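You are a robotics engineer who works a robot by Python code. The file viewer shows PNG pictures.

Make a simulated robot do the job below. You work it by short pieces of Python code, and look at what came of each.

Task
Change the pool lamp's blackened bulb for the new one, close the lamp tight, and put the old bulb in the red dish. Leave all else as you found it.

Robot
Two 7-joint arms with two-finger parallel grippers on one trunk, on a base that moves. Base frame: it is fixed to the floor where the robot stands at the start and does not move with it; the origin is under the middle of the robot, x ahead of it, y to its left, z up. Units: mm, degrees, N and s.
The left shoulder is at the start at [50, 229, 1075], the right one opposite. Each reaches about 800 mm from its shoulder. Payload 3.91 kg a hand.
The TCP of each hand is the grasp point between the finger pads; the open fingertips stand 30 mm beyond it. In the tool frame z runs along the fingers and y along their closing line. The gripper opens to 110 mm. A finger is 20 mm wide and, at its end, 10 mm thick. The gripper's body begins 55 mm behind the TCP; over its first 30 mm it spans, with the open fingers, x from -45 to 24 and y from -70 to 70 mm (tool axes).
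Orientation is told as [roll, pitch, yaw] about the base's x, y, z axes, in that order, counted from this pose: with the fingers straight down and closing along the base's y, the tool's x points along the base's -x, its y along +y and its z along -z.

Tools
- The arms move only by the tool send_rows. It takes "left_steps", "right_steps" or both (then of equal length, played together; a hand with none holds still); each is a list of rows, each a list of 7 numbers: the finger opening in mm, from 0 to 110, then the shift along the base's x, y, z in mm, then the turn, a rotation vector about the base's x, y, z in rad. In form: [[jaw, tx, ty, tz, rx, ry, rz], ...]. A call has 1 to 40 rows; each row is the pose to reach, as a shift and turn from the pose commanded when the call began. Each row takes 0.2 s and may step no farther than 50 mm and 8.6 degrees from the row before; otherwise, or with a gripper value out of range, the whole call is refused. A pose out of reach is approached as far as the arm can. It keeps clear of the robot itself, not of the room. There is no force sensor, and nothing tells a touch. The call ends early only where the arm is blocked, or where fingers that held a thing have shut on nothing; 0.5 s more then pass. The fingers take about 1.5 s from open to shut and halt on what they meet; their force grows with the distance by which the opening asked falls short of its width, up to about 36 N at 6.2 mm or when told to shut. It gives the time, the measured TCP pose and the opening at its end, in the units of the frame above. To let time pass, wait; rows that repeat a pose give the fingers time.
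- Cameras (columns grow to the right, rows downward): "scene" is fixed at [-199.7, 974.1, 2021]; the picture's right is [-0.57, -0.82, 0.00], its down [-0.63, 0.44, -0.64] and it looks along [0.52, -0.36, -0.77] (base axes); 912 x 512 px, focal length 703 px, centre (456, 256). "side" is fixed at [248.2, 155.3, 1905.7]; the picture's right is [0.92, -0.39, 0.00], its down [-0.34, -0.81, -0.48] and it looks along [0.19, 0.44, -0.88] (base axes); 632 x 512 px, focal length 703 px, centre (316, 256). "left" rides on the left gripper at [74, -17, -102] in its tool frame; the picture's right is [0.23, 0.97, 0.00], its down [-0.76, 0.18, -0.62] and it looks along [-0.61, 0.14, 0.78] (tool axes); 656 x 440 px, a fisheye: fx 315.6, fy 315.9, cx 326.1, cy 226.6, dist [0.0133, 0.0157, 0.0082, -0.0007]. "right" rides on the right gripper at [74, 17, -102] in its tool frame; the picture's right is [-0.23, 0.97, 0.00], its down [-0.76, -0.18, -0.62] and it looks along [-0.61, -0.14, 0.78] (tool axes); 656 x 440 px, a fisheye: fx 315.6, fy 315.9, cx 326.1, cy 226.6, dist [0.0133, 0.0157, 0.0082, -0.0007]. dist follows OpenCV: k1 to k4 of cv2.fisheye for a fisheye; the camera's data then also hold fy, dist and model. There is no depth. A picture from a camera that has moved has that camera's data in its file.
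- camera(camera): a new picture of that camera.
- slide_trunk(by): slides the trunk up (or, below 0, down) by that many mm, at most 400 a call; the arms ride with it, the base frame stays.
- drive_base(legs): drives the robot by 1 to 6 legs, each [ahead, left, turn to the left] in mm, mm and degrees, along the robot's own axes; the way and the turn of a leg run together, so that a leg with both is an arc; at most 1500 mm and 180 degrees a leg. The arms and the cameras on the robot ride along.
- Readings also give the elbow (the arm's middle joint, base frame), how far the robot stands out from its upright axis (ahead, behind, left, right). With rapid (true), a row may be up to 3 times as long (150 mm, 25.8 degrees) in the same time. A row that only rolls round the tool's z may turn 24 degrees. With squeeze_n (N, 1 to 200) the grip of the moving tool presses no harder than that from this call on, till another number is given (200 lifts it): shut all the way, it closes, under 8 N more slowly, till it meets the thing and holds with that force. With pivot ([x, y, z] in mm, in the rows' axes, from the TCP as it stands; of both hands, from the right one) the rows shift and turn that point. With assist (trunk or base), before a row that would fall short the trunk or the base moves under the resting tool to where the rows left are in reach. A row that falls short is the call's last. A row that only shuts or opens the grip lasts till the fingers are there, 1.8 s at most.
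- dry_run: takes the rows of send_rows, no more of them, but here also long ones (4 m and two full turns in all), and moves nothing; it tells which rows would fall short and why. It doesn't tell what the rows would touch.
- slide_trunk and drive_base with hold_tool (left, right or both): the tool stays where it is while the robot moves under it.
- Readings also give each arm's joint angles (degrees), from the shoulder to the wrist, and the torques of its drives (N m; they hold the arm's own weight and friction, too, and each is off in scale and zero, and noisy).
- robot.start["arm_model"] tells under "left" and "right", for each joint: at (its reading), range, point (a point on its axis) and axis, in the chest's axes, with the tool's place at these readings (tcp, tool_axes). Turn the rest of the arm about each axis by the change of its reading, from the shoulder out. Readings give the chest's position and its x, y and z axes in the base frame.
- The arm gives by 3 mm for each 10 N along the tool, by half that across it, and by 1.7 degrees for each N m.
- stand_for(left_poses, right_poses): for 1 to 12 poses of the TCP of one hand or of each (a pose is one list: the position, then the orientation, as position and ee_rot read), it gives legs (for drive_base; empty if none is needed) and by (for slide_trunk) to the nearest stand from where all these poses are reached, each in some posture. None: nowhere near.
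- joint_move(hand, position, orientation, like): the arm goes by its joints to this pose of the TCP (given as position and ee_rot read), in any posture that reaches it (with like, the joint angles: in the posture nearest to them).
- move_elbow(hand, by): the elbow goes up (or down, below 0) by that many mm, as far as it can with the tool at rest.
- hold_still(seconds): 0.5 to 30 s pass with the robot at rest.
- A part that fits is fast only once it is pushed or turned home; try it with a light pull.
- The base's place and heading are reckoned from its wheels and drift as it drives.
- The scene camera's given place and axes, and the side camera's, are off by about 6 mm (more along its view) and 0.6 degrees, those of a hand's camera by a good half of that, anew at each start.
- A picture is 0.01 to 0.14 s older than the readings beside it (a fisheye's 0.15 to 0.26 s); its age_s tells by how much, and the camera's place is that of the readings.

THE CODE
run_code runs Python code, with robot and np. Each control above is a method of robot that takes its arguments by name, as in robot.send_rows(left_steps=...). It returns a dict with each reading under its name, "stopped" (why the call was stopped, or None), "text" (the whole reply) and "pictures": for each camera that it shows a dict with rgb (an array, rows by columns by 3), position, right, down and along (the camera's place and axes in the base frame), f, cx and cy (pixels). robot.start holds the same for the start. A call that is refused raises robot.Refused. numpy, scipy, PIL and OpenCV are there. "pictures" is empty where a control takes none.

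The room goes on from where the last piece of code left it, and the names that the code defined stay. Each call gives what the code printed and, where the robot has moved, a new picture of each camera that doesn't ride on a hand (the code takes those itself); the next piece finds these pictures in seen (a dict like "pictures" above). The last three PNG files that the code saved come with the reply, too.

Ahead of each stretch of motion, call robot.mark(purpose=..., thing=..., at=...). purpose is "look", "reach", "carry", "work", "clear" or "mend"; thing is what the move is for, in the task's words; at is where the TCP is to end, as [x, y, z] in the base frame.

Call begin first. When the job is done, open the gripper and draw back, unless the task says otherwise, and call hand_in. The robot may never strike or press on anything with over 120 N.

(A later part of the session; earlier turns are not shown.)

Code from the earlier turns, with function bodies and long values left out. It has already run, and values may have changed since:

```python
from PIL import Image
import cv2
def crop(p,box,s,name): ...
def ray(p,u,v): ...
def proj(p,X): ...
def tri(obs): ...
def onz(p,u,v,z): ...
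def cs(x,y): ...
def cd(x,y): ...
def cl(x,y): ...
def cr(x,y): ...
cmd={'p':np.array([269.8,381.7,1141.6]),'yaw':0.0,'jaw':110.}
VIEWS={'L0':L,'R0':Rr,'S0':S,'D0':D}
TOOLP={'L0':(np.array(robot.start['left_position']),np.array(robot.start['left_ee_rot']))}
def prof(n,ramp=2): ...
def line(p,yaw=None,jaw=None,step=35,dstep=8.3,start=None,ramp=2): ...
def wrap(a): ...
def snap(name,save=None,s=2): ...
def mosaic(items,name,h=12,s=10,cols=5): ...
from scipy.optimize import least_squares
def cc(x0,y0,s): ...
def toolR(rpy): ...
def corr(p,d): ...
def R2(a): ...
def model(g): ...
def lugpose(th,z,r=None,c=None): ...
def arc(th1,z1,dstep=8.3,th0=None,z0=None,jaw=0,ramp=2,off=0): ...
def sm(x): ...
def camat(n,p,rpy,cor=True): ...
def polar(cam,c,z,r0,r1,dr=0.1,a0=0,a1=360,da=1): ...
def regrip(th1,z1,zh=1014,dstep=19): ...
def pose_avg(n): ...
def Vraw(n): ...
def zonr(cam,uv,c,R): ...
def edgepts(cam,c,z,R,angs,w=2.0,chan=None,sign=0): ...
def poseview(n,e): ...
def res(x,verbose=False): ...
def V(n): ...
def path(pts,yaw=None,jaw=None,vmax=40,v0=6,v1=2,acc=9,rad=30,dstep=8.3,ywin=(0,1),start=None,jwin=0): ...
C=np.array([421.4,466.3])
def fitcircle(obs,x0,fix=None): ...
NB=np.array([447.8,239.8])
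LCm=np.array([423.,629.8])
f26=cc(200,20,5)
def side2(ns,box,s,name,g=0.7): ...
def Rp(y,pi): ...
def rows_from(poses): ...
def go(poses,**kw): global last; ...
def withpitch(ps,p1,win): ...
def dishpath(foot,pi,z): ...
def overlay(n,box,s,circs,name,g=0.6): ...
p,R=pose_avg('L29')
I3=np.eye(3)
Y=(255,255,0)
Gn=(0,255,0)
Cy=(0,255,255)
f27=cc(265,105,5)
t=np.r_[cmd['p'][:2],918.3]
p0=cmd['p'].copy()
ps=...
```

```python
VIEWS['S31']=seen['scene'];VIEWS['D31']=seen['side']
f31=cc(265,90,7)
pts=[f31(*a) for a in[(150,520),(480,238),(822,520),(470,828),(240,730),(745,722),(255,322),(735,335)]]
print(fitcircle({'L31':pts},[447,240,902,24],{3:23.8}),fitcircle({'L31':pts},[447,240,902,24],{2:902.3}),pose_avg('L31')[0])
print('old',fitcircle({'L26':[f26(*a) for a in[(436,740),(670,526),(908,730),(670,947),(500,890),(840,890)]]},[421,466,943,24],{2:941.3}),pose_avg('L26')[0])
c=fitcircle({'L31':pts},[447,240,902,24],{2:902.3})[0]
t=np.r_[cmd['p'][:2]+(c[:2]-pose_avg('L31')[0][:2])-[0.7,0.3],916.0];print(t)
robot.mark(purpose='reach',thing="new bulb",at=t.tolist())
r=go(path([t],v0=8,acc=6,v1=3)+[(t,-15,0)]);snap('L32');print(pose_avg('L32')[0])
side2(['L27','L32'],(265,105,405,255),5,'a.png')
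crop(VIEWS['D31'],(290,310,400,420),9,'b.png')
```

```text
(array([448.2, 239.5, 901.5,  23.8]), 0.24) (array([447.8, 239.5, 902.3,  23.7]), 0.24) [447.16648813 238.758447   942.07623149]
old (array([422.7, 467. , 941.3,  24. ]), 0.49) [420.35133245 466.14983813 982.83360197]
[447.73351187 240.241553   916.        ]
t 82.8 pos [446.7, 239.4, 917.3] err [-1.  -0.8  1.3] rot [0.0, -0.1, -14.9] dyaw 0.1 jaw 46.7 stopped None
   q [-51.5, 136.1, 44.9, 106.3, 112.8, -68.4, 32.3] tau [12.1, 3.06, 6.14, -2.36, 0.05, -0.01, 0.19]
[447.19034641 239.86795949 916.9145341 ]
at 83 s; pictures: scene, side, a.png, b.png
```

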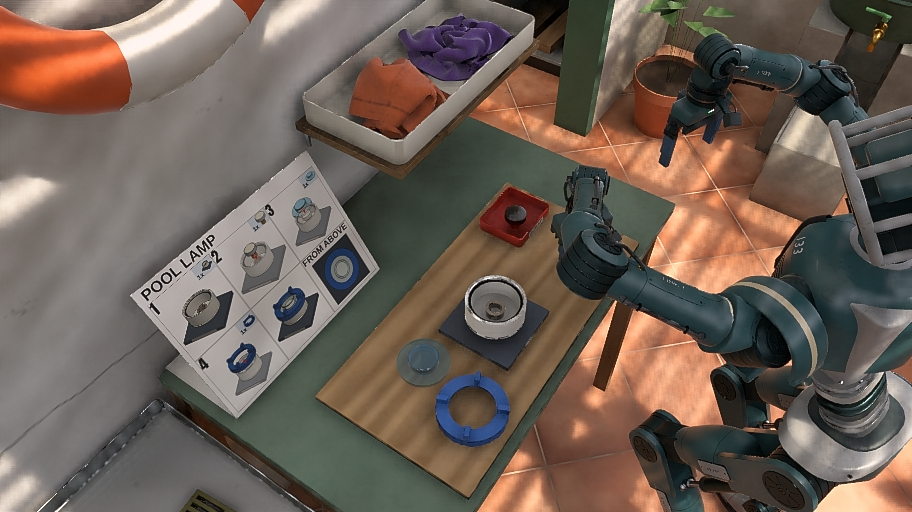

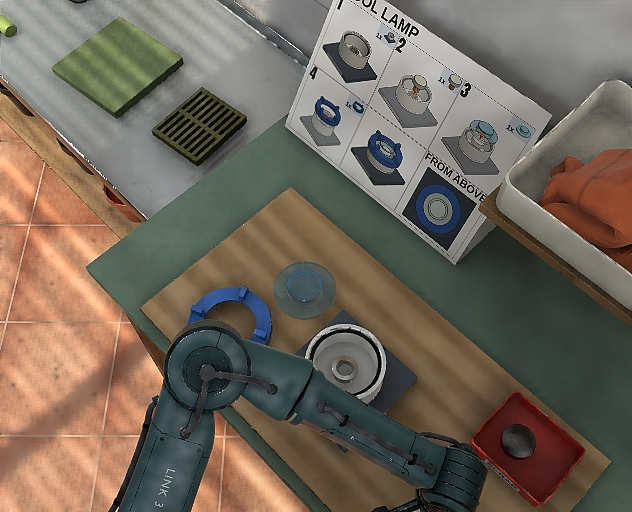

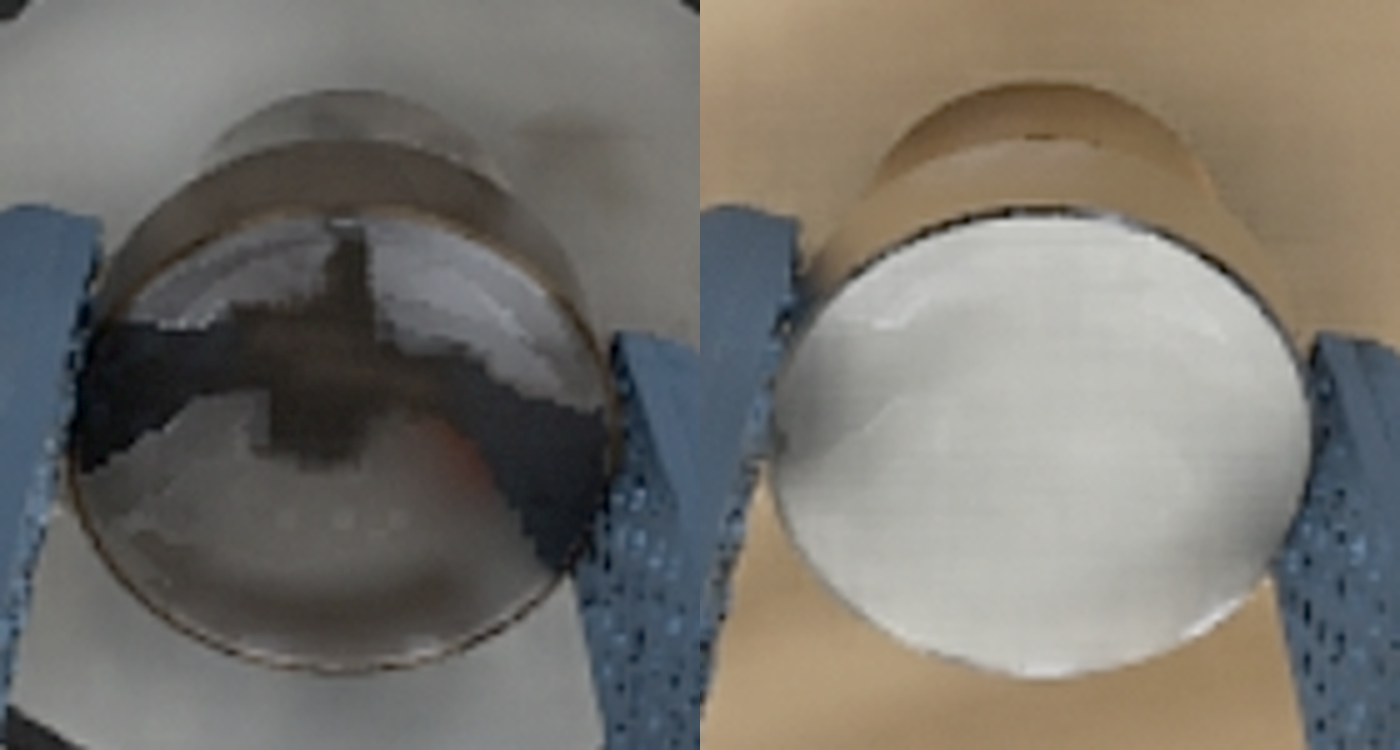

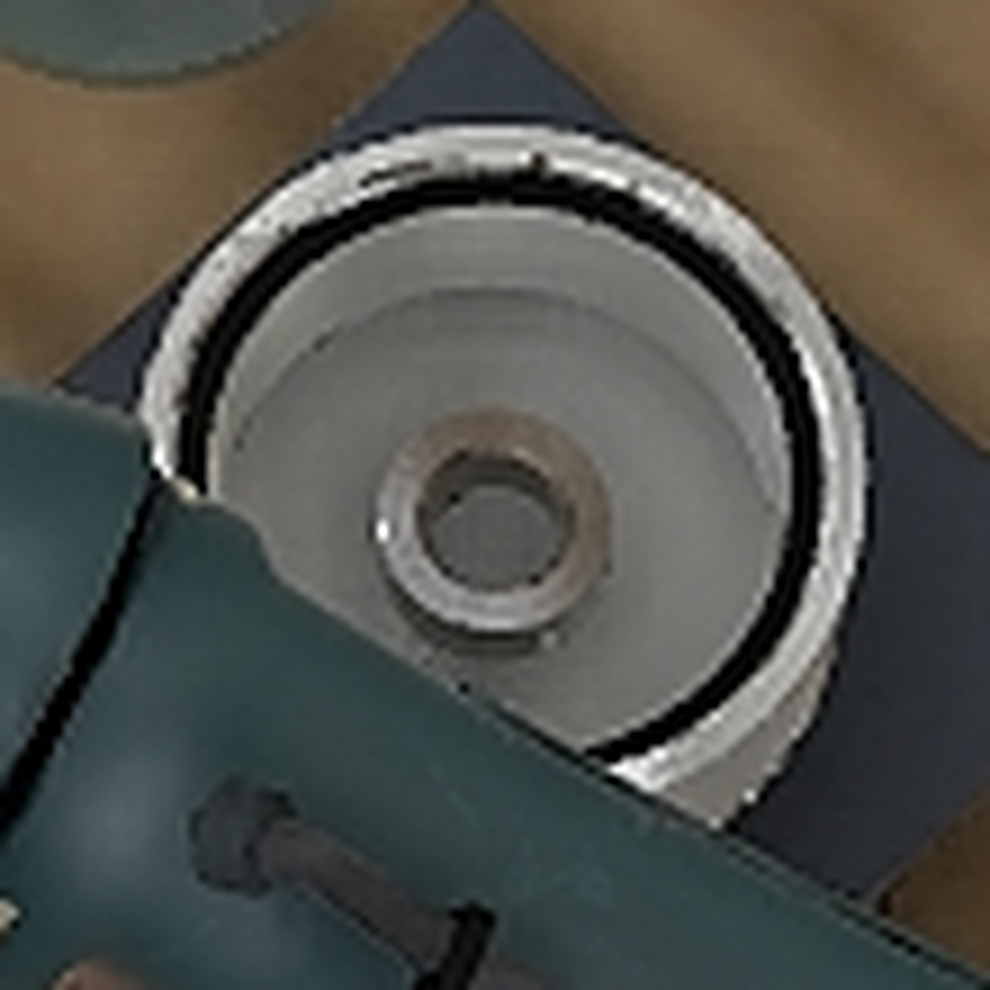

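```python
p0=cmd['p'].copy();CB=np.array([421.4,466.0])
robot.mark(purpose='carry',thing="new bulb",at=[*CB,955])
ps=path([np.r_[p0[:2],1016],np.r_[CB,1026],np.r_[CB,973]],rad=[(75,80),(40,25)],v0=3,acc=8,v1=1.0,vmax=36)
for p in ps:print(p[0].round(0),end=' ')
r=go(ps);snap('L33','a.png');print(pose_avg('L33')[0]-cmd['p'])
def rimfit(n,R=None,z=937.5,fixz=False):
    cam=V(n);yw=TOOLP[n][1][2];c=C.copy();R0=46.9
    an=yw+np.r_[np.arange(-25,26,5),np.arange(115,246,5)]
    for it in range(2):
        pts=edgepts(cam,c,z,R0,an,3.0 if it==0 else 1.5,lambda im:im.mean(2),-1)
        x,s=fitcircle({n:pts},[*c,z,R0],{3:R} if R else {2:z});c=x[:2];z_=x[2];R0=x[3];z=z_
    return x,s,(x[:3]-pose_avg(n)[0]).round(1)
for n in('L26','L27','L28','L33'):print(n,rimfit(n),rimfit(n,46.4))
```

```text
[448. 240. 918.] [448. 240. 923.] [448. 240. 933.] [448. 241. 950.] [447. 245. 974.] [ 445.  263. 1000.] [ 442.  293. 1016.] [ 438.  327. 1020.] [ 434.  361. 1021.] [ 430.  396. 1023.] [ 426.  430. 1024.] [ 422.  457. 1018.] [ 421.  466. 1000.] [421. 466. 986.] [421. 466. 979.] [421. 466. 975.] [421. 466. 974.] [421. 466. 973.] t 86.7 pos [422.0, 464.1, 972.5] err [ 0.6 -1.9 -0.5] rot [0.0, -0.1, -14.9] dyaw 0.1 jaw 46.7 stopped None
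   q [-34.6, 108.4, 37.3, 93.3, 105.1, -90.3, -0.7] tau [9.57, 8.62, 6.75, -1.22, 0.0, 0.06, 0.19]
[ 0.36909244 -1.1376025  -0.44053336]
L26 (array([422. , 466.9, 937.5,  46.5]), 0.28, array([  1.6,   0.8, -45.3])) (array([421.9, 466.9, 937.8,  46.4]), 0.28, array([  1.5,   0.8, -45. ]))
L27 (array([420.7, 465.8, 937.5,  46.1]), 0.29, array([ -0.2,   0.9, -17.8])) (array([421.2, 465.8, 936.7,  46.4]), 0.3, array([  0.3,   0.9, -18.6]))
L28 (array([422.3, 465.9, 937.5,  46.9]), 0.3, array([  1.3,   0.7, -22. ])) (array([421.5, 465.9, 938.7,  46.4]), 0.31, array([  0.5,   0.7, -20.8]))
L33 (array([421.5, 466.7, 937.5,  46.2]), 0.26, array([ -0.3,   1.8, -35.1])) (array([421.8, 466.7, 936.9,  46.4]), 0.25, array([  0. ,   1.8, -35.7]))
at 87 s; pictures: scene, side, a.png
```

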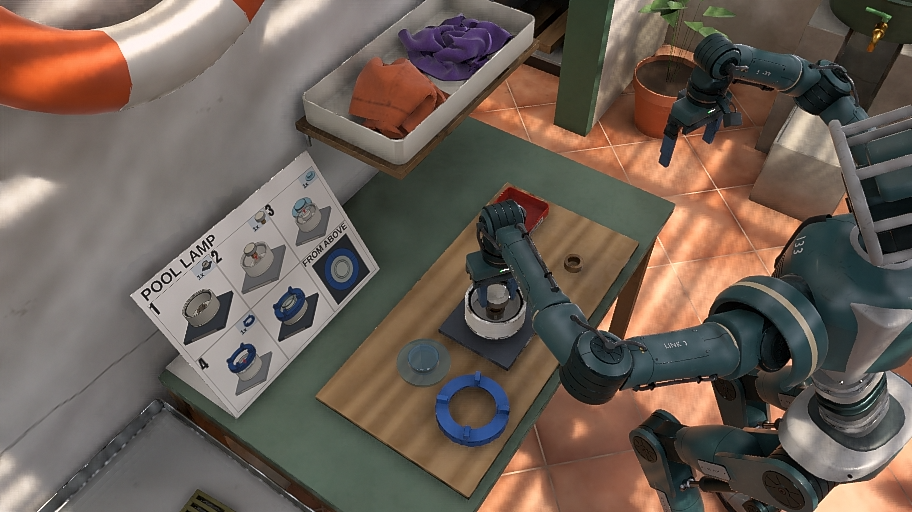

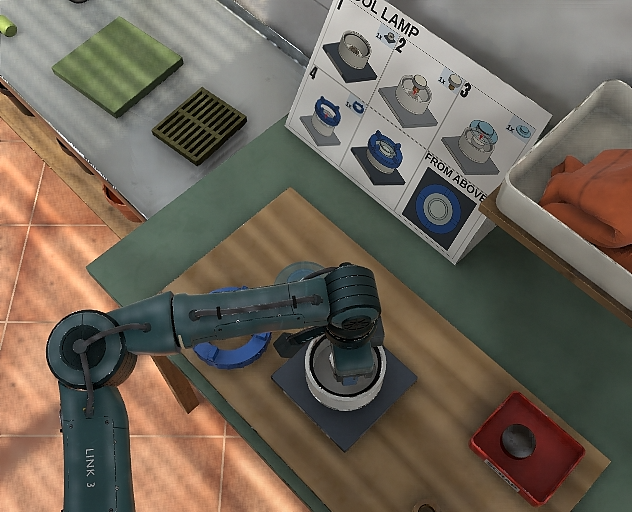

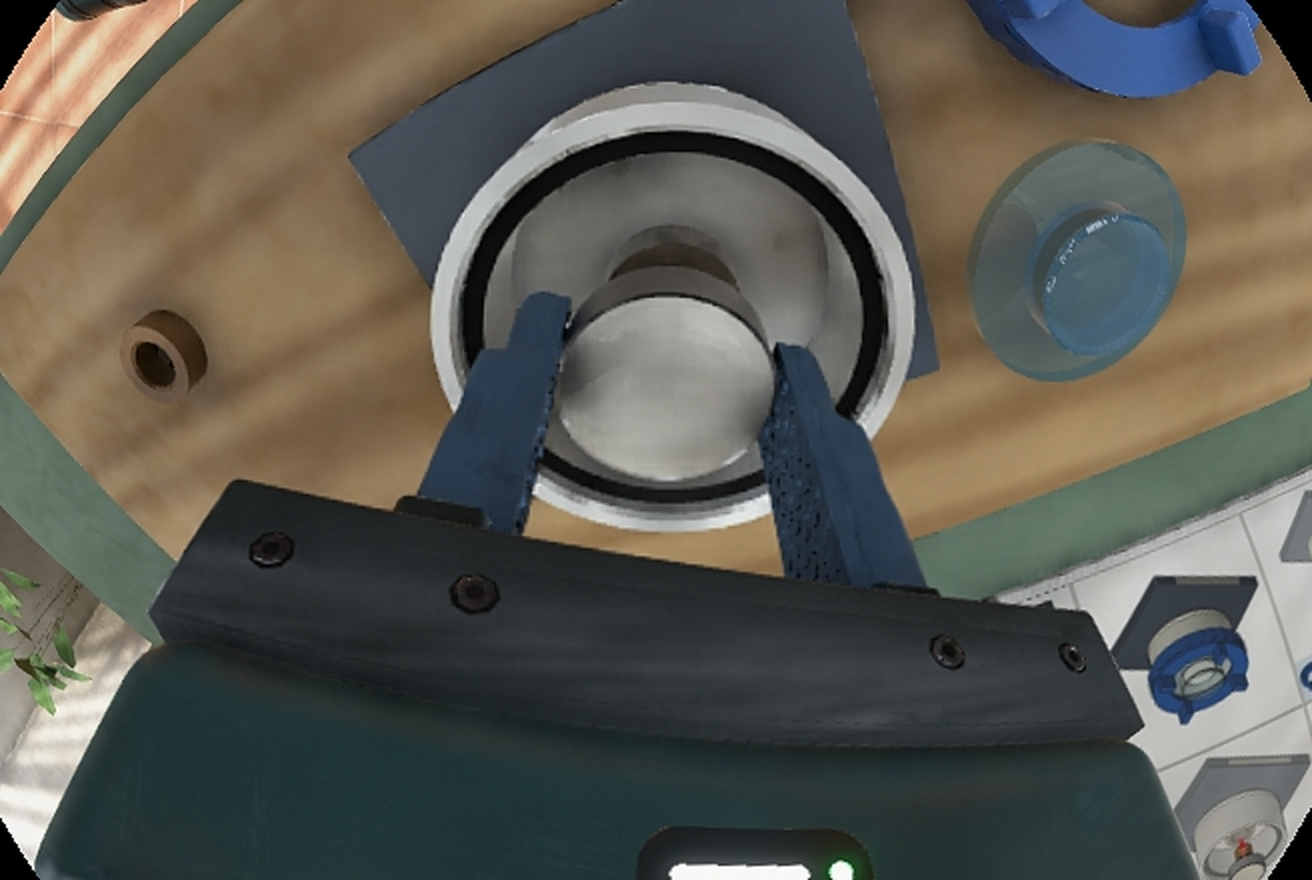

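```python
CB=cmd['p'][:2]+[-0.4,1.0]
robot.mark(purpose='work',thing="new bulb",at=[*CB,955])
r=go([(np.r_[CB,z],-15,0) for z in(971,968.5,966,963,960,957.5,955.5,953.5,952,951.5)]);snap('L34','a.png');print(pose_avg('L34')[0])
print(rimfit('L34',46.4))
side2(['L27','L34'],(200,40,470,290),3,'b.png')
```

```text
t 88.9 pos [421.2, 466.5, 955.9] err [ 0.2 -0.5  4.4] rot [0.1, -0.3, -15.0] dyaw 0.0 jaw 46.7 stopped None
   q [-36.0, 107.6, 36.3, 93.9, 104.1, -87.9, -0.8] tau [5.57, 7.88, 4.52, -0.51, 0.18, 0.45, 0.19]
[421.16823612 466.89589909 955.91903107]
(array([421.9, 466.8, 937.5,  46.4]), 0.24, array([  0.7,  -0.1, -18.4]))
at 89 s; pictures: scene, side, a.png, b.png
```

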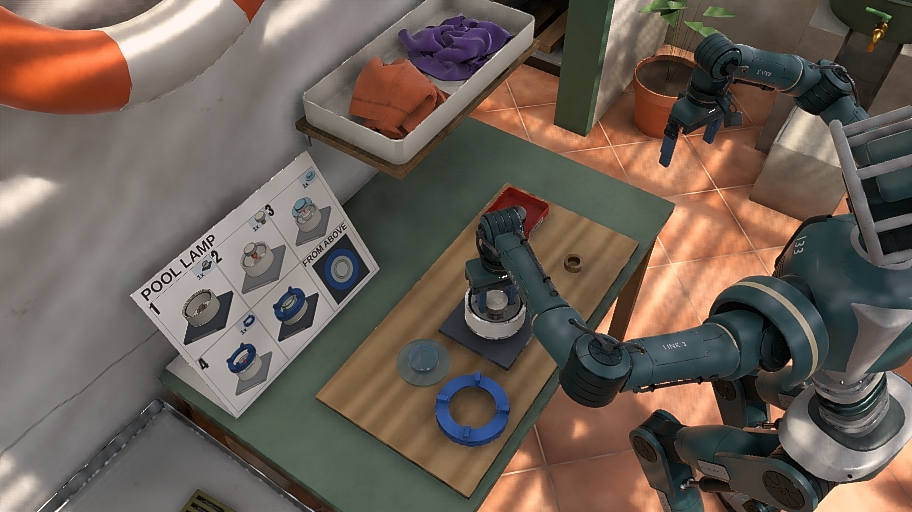

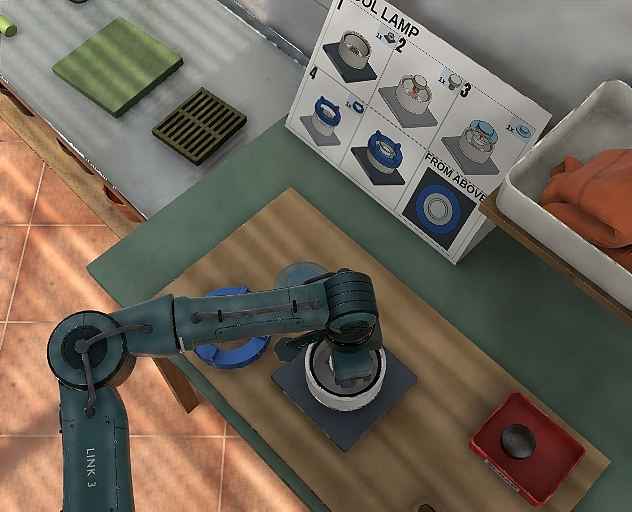

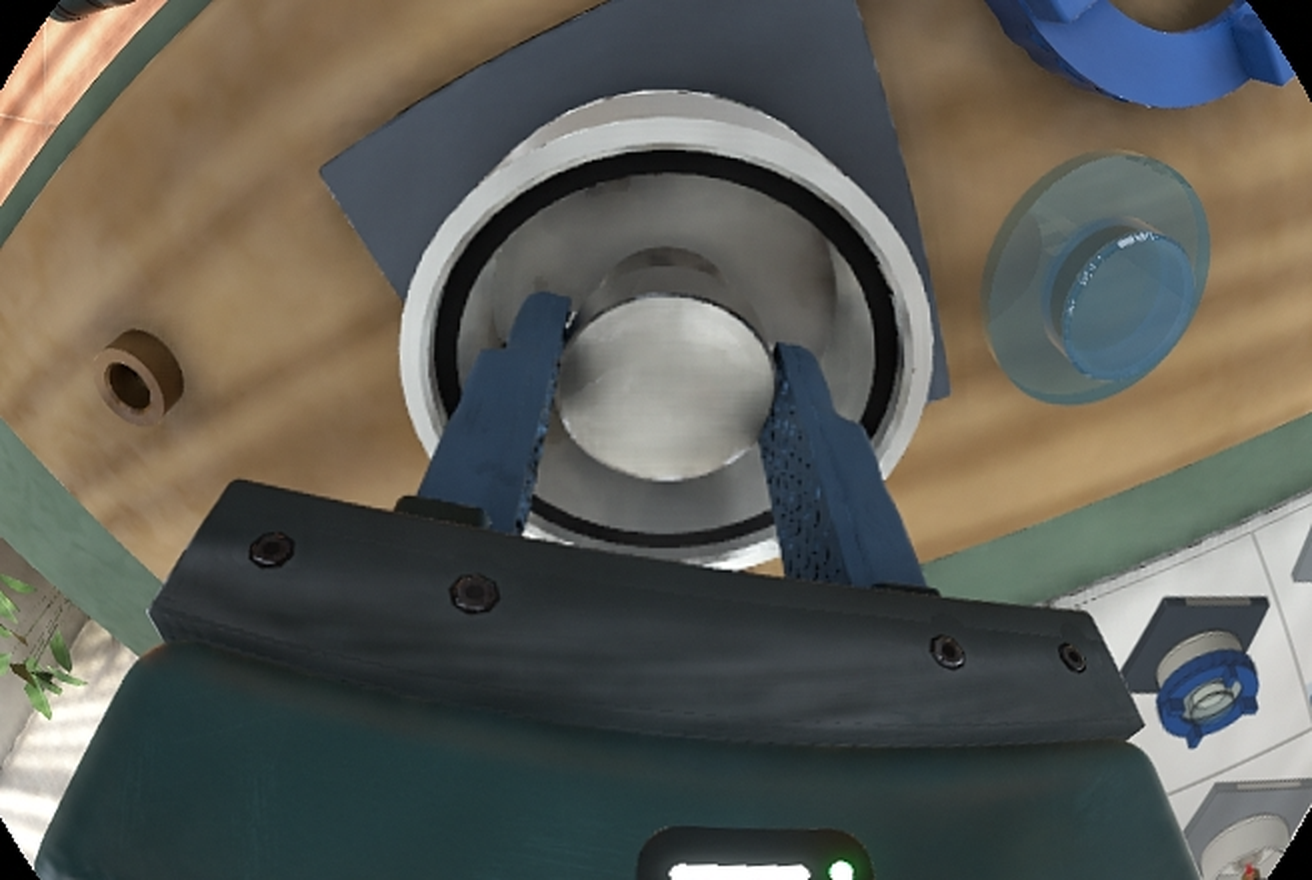

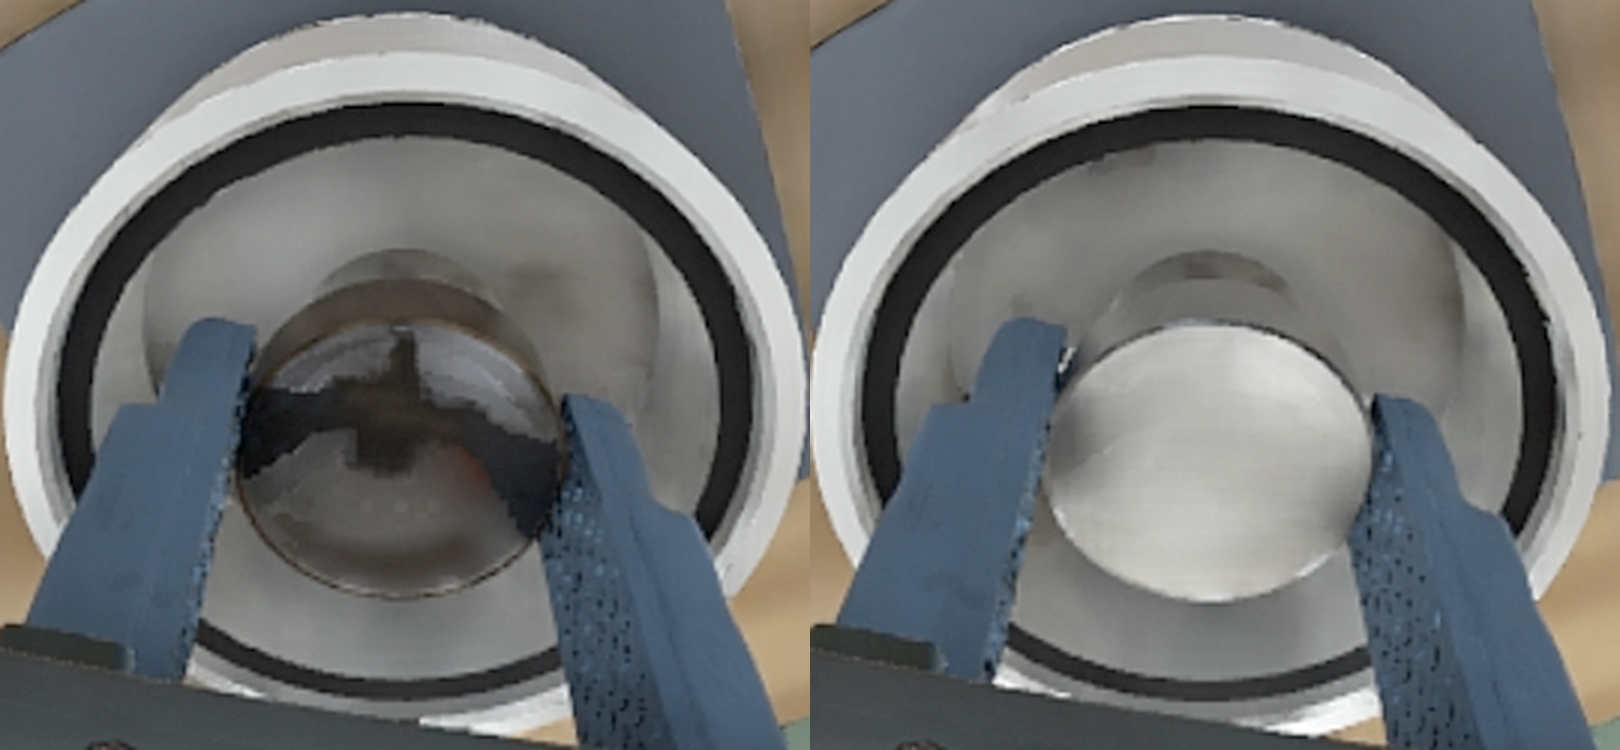

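```python
robot.mark(purpose='work',thing="new bulb",at=[*CB,956.8])
r=go([(np.r_[CB,z],-15,0) for z in(954,956,956.8,956.85)]);snap('L35');print(pose_avg('L35')[0])
print(rimfit('L35',46.4))
side2(['L34','L35'],(200,40,470,290),3,'b.png')
```

```text
t 90.0 pos [420.3, 466.1, 958.7] err [-0.7 -0.9  1.9] rot [-0.1, -0.1, -14.9] dyaw 0.1 jaw 46.7 stopped None
   q [-35.6, 107.7, 36.3, 93.9, 104.3, -88.2, -0.8] tau [9.5, 8.84, 7.0, -1.59, 0.05, -0.06, 0.13]
[420.96010399 466.18315747 958.08251326]
(array([421.6, 466.1, 938.9,  46.4]), 0.24, array([  0.6,  -0.1, -19.2]))
at 90 s; pictures: scene, side, b.png
```

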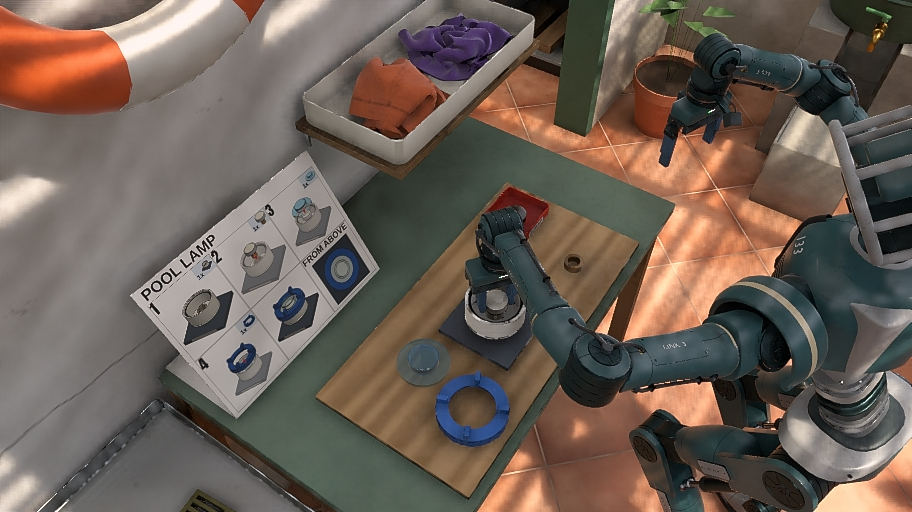

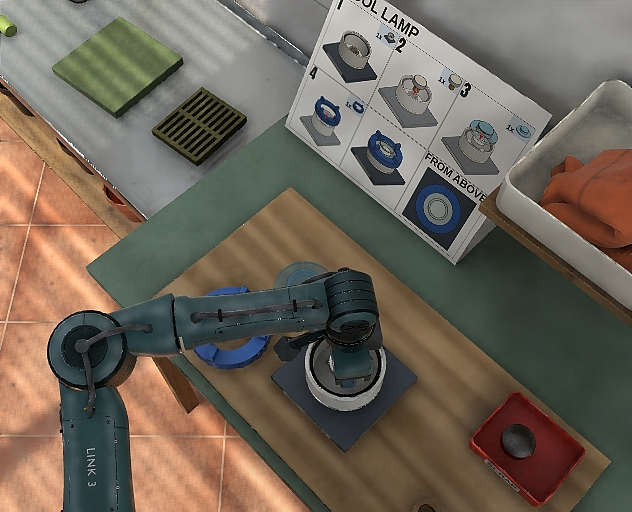

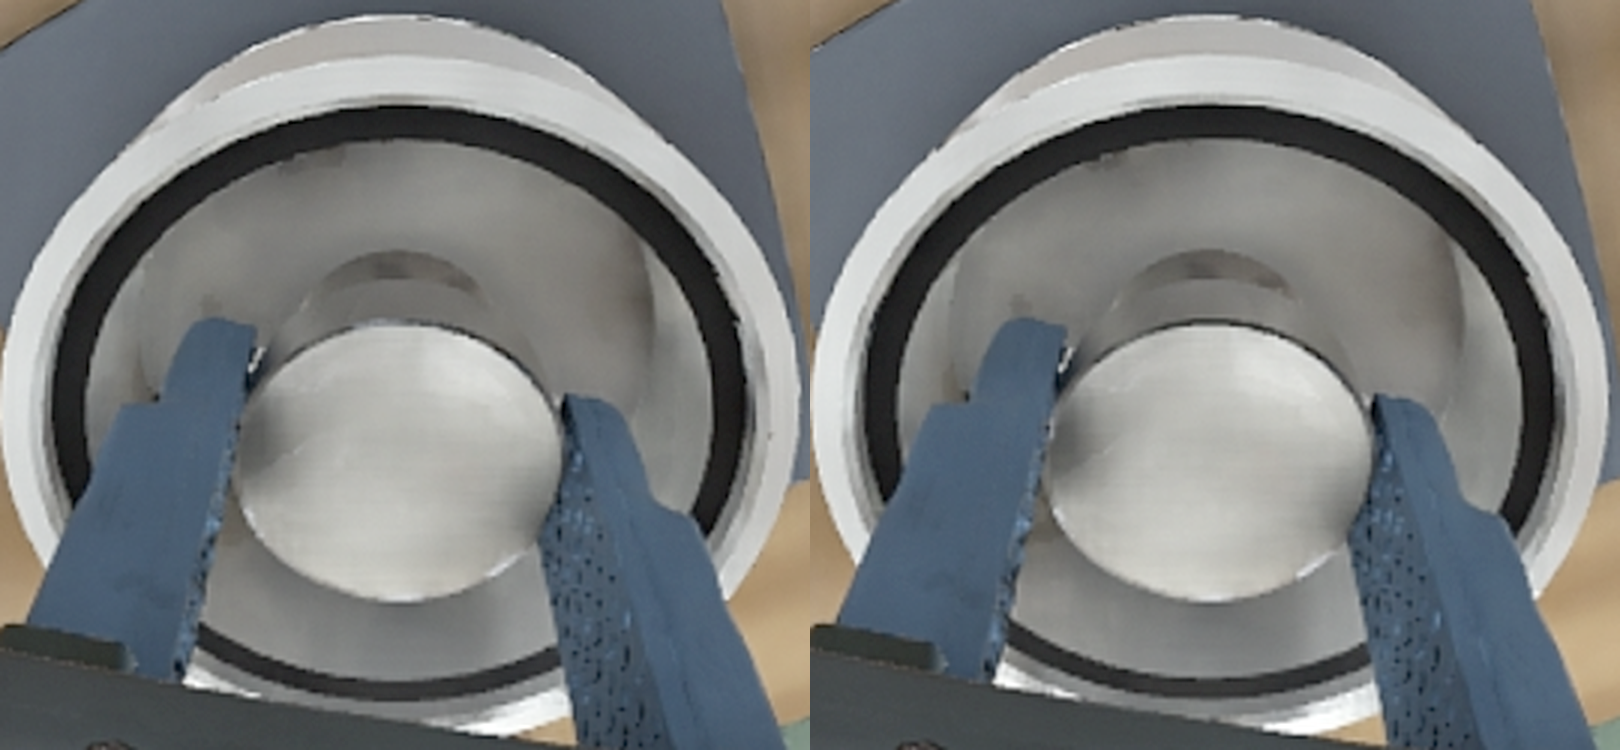

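```python
robot.mark(purpose='work',thing="new bulb",at=[*CB,958])
r=go([(np.r_[CB,z],-15,0) for z in(957.7,957.95,958.0)]);snap('L36');print(pose_avg('L36')[0])
def rel(n,yaw=-15):
    # housing in the tool frame, hand taken as upright
    cam=camat(n,[0,0,0],[0,0,yaw]);x0=rimfit(n,46.4)[2].astype(float)
    an=yaw+np.r_[np.arange(-22,23,1.),np.arange(115,246,1.)]
    pts=edgepts(cam,x0[:2],x0[2],46.4,an,1.8,lambda im:im.mean(2),-1)
    def f(x):return [np.hypot(*(onz(cam,*uv,x[2])[:2]-x[:2]))-46.4 for uv in pts]
    return least_squares(f,x0,loss='soft_l1',f_scale=.15).x.round(2)
for n in('L27','L28','L33','L34','L35','L36'):print(n,rel(n))
side2(['L35','L36'],(200,40,470,290),3,'b.png')
```

```text
t 90.7 pos [421.8, 466.9, 959.4] err [ 0.8 -0.1  1.4] rot [-0.1, -0.1, -14.9] dyaw 0.1 jaw 46.7 stopped None
   q [-35.5, 107.7, 36.3, 93.8, 104.3, -88.3, -0.8] tau [9.22, 9.65, 6.9, -1.64, 0.04, 0.0, 0.14]
[421.19890061 466.76841284 958.50724234]
L27 [  0.37   0.97 -18.61]
L28 [  0.49   0.68 -20.7 ]
L33 [ 3.000e-02  1.860e+00 -3.574e+01]
L34 [  0.71  -0.09 -18.73]
L35 [  0.7   -0.04 -19.34]
L36 [  0.78  -0.18 -20.86]
at 91 s; pictures: scene, side, b.png
```

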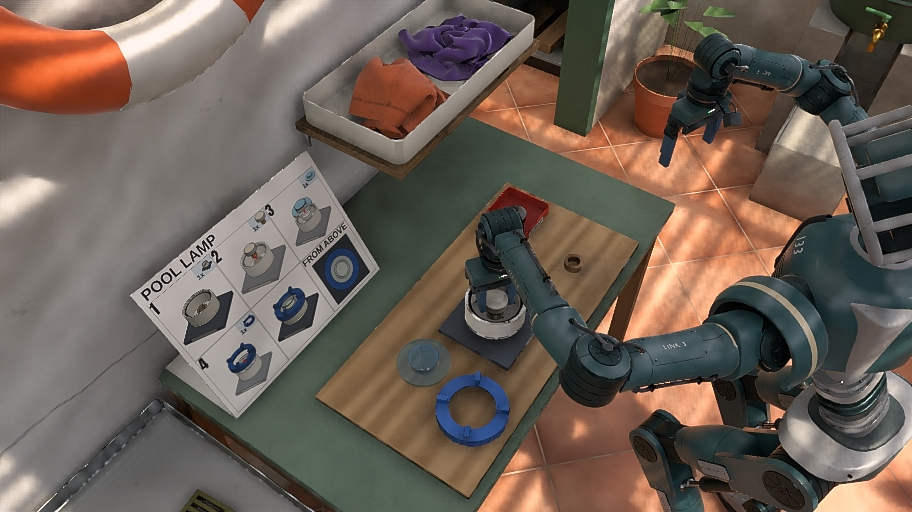

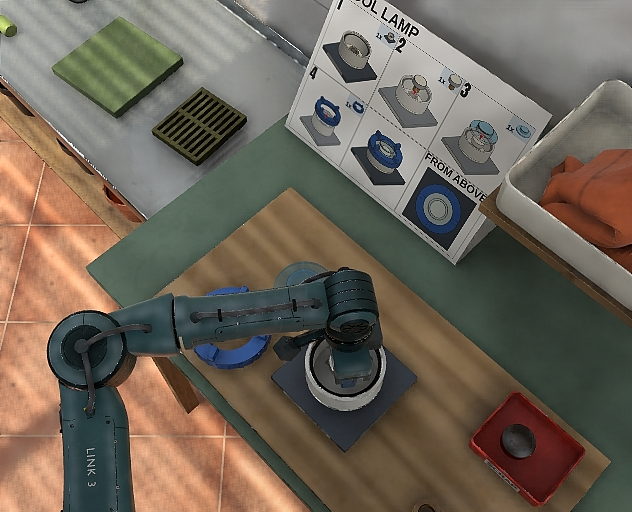

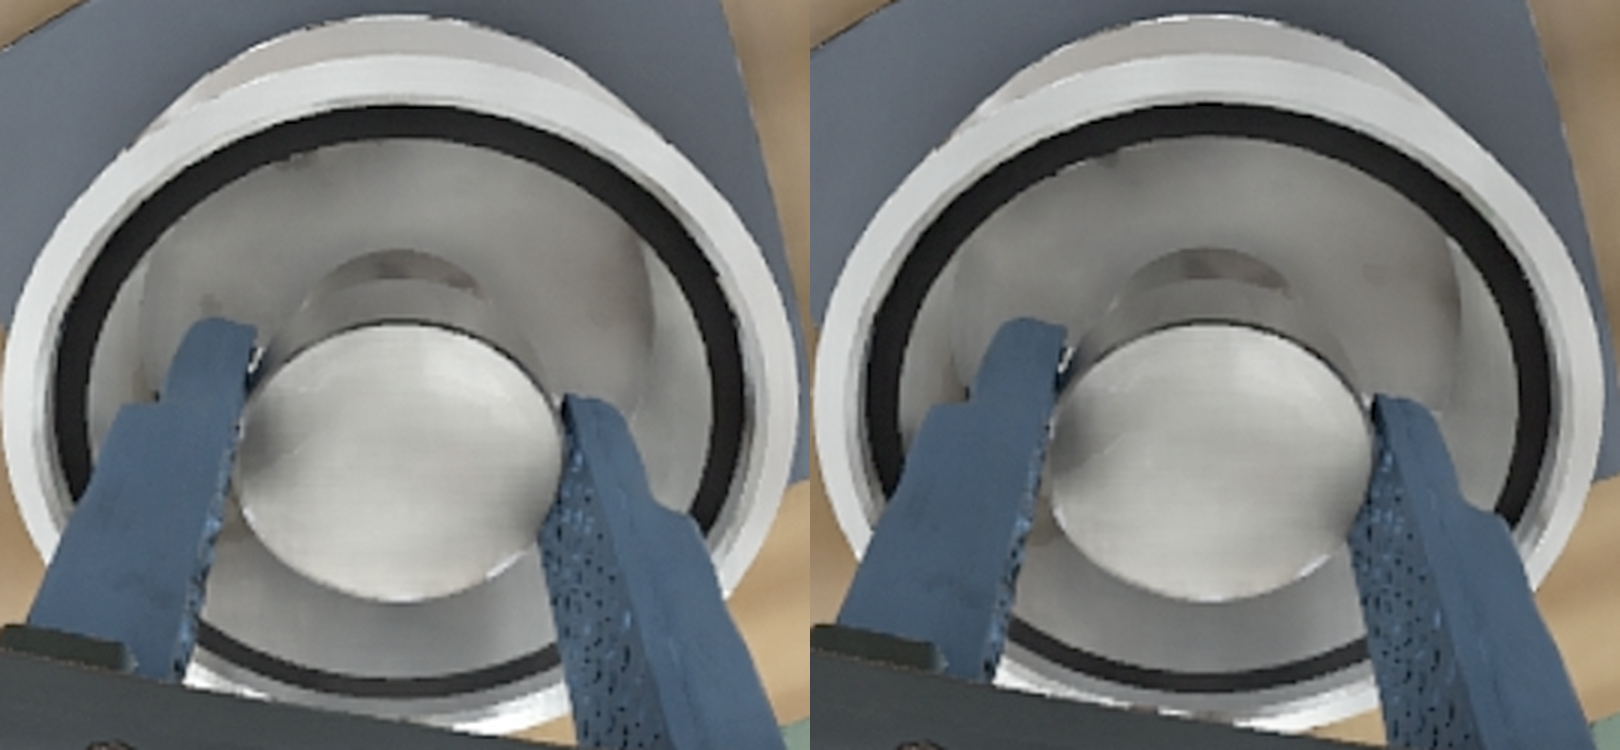

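```python
robot.mark(purpose='work',thing="new bulb",at=[*CB,955.7])
r=go([(np.r_[CB,z],-15,0) for z in(961,966,971,972,970,965,960,956,953,950,948,947.6,947.5)]);snap('L37');print(pose_avg('L37')[0],rel('L37'))
r=go([(np.r_[CB,z],-15,0) for z in(951,955,956.8,957.0,957.05)]);snap('L38');print(pose_avg('L38')[0],rel('L38'))
side2(['L37','L38'],(200,40,470,290),3,'b.png')
```

```text
t 93.6 pos [421.4, 466.6, 955.5] err [ 0.4 -0.4  8. ] rot [0.2, -0.6, -14.9] dyaw 0.1 jaw 46.7 stopped None
   q [-35.7, 107.7, 35.7, 94.1, 104.0, -87.2, -0.7] tau [2.9, 6.55, 2.23, 0.01, 0.26, 0.29, 0.15]
[421.62355764 466.29511385 955.40052977] [  0.19   0.51 -18.55]
t 94.7 pos [420.0, 466.5, 958.5] err [-1.  -0.5  1.5] rot [-0.2, 0.0, -14.9] dyaw 0.1 jaw 46.9 stopped None
   q [-36.6, 107.4, 37.7, 93.8, 103.9, -88.7, -0.7] tau [9.64, 8.9, 7.36, -1.41, 0.12, -0.01, 0.18]
[420.37112508 466.86355974 957.74569939] [  0.29   0.18 -19.52]
at 95 s; pictures: scene, side, b.png
```

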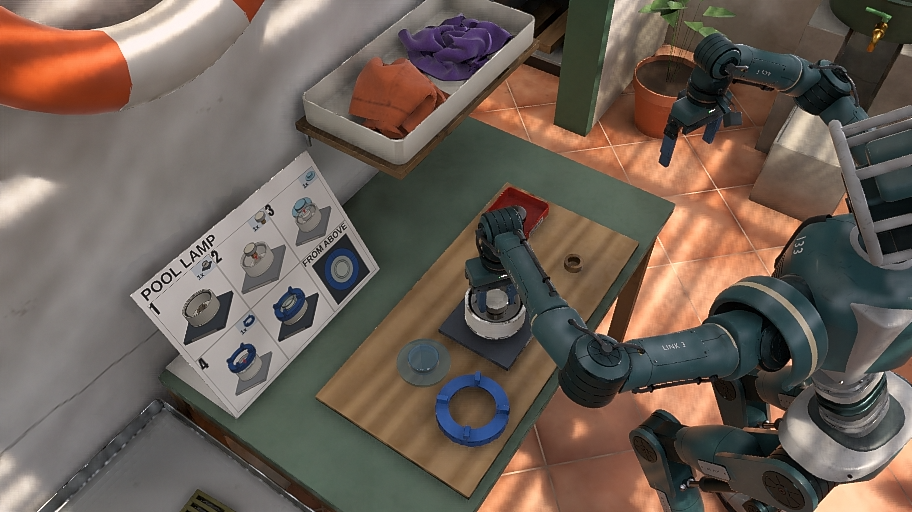

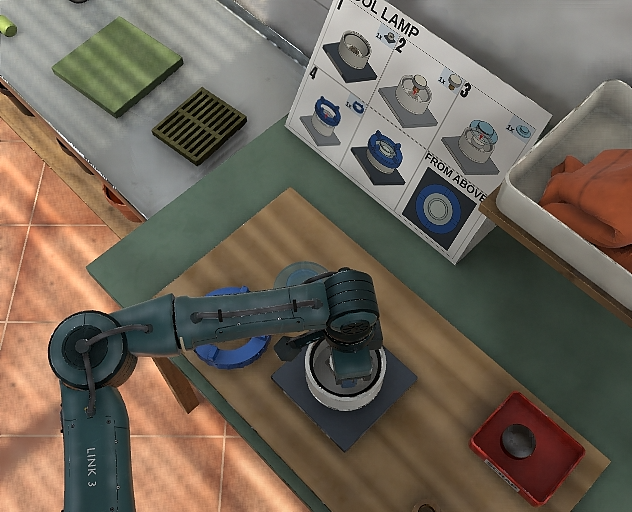

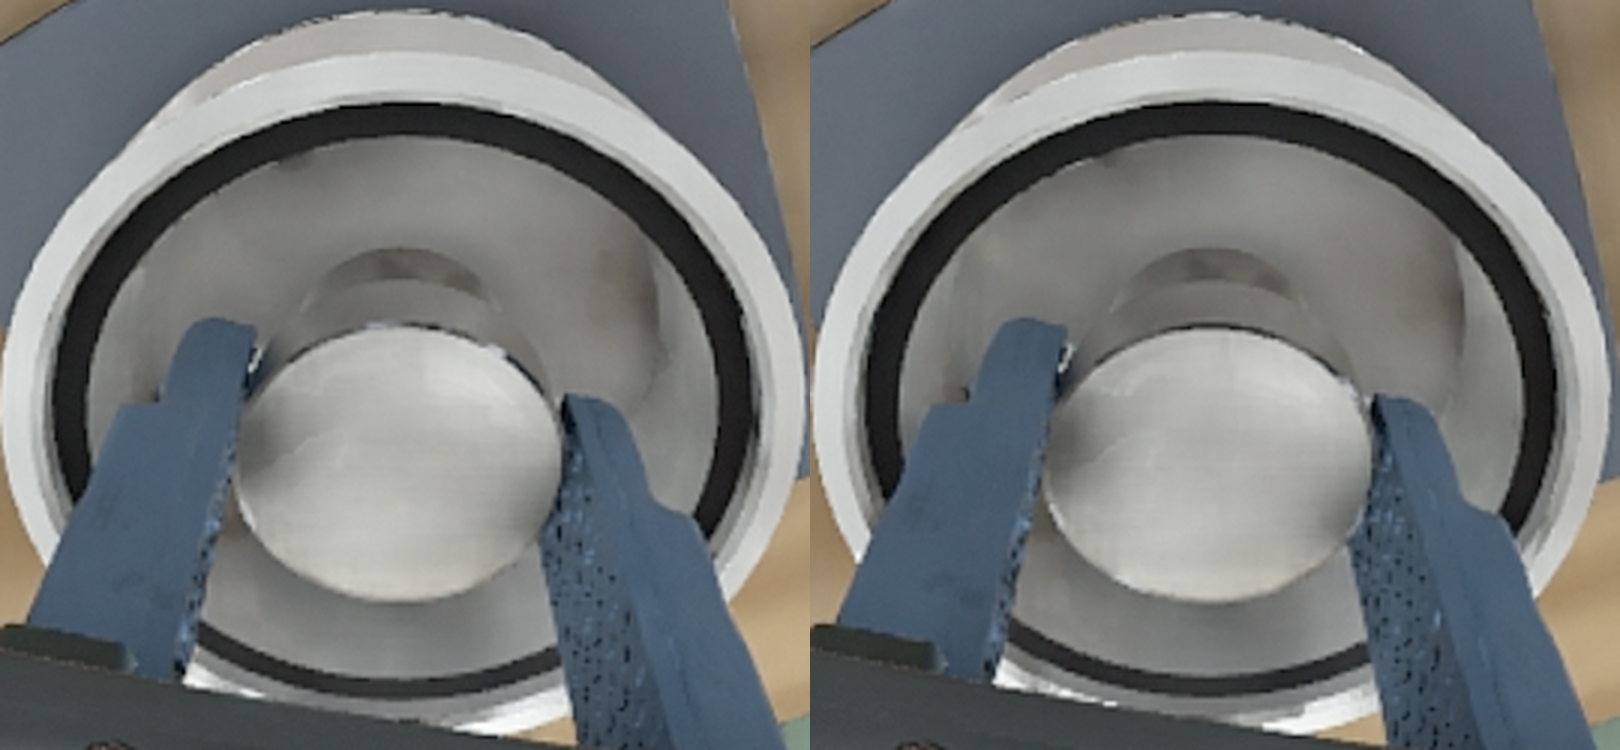

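```python
robot.mark(purpose='work',thing="new bulb",at=[*CB,955.7])
r=go([(np.r_[CB,z],-15,0) for z in(955,953)])
robot.mark(purpose='clear',thing="new bulb",at=[*CB,1000])
r=go([(np.r_[CB,953],-15,60)]);snap('L39')
robot.mark(purpose='reach',thing="pool lamp's lens",at=[*LCm,902])
ps=path([np.r_[CB,1008],np.r_[LCm,1002],np.r_[LCm,926]],jaw=78,rad=[(22,35),(50,45)],v0=7,acc=9,v1=1.2,vmax=34,jwin=0.15)
r=go(ps);snap('L40','a.png');print(pose_avg('L40')[0]-cmd['p'])
side2(['L27','L39'],(200,40,470,290),3,'b.png')
VIEWS['D40']=robot.camera(camera='side')['pictures']['side'];side2(['D23','D40'],(295,315,395,415),7,'c.png',1)
```

```text
t 95.3 pos [420.4, 466.4, 955.2] err [-0.6 -0.6  2.2] rot [-0.1, -0.1, -14.9] dyaw 0.1 jaw 46.9 stopped None
   q [-36.9, 107.4, 37.5, 93.9, 103.8, -88.2, -0.6] tau [7.56, 7.97, 6.04, -0.76, 0.06, 0.2, 0.21]
t 95.9 pos [421.2, 465.8, 952.8] err [ 0.2 -1.2 -0.2] rot [0.1, -0.2, -14.9] dyaw 0.1 jaw 59.8 stopped None
   q [-36.9, 107.2, 37.4, 94.1, 103.6, -88.0, -0.5] tau [8.91, 8.8, 7.32, -1.63, 0.11, 0.0, 0.1]
t 99.1 pos [422.1, 628.3, 926.4] err [-0.9 -1.5  0.4] rot [0.0, -0.1, -14.9] dyaw 0.1 jaw 77.8 stopped None
   q [-47.0, 108.9, 34.7, 60.5, 108.1, -84.5, -32.8] tau [8.77, 10.18, 5.97, -1.9, 0.14, 0.05, 0.09]
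[-0.46411887 -0.85008653  0.04471264]
at 99 s; pictures: scene, side, a.png, b.png, c.png
```

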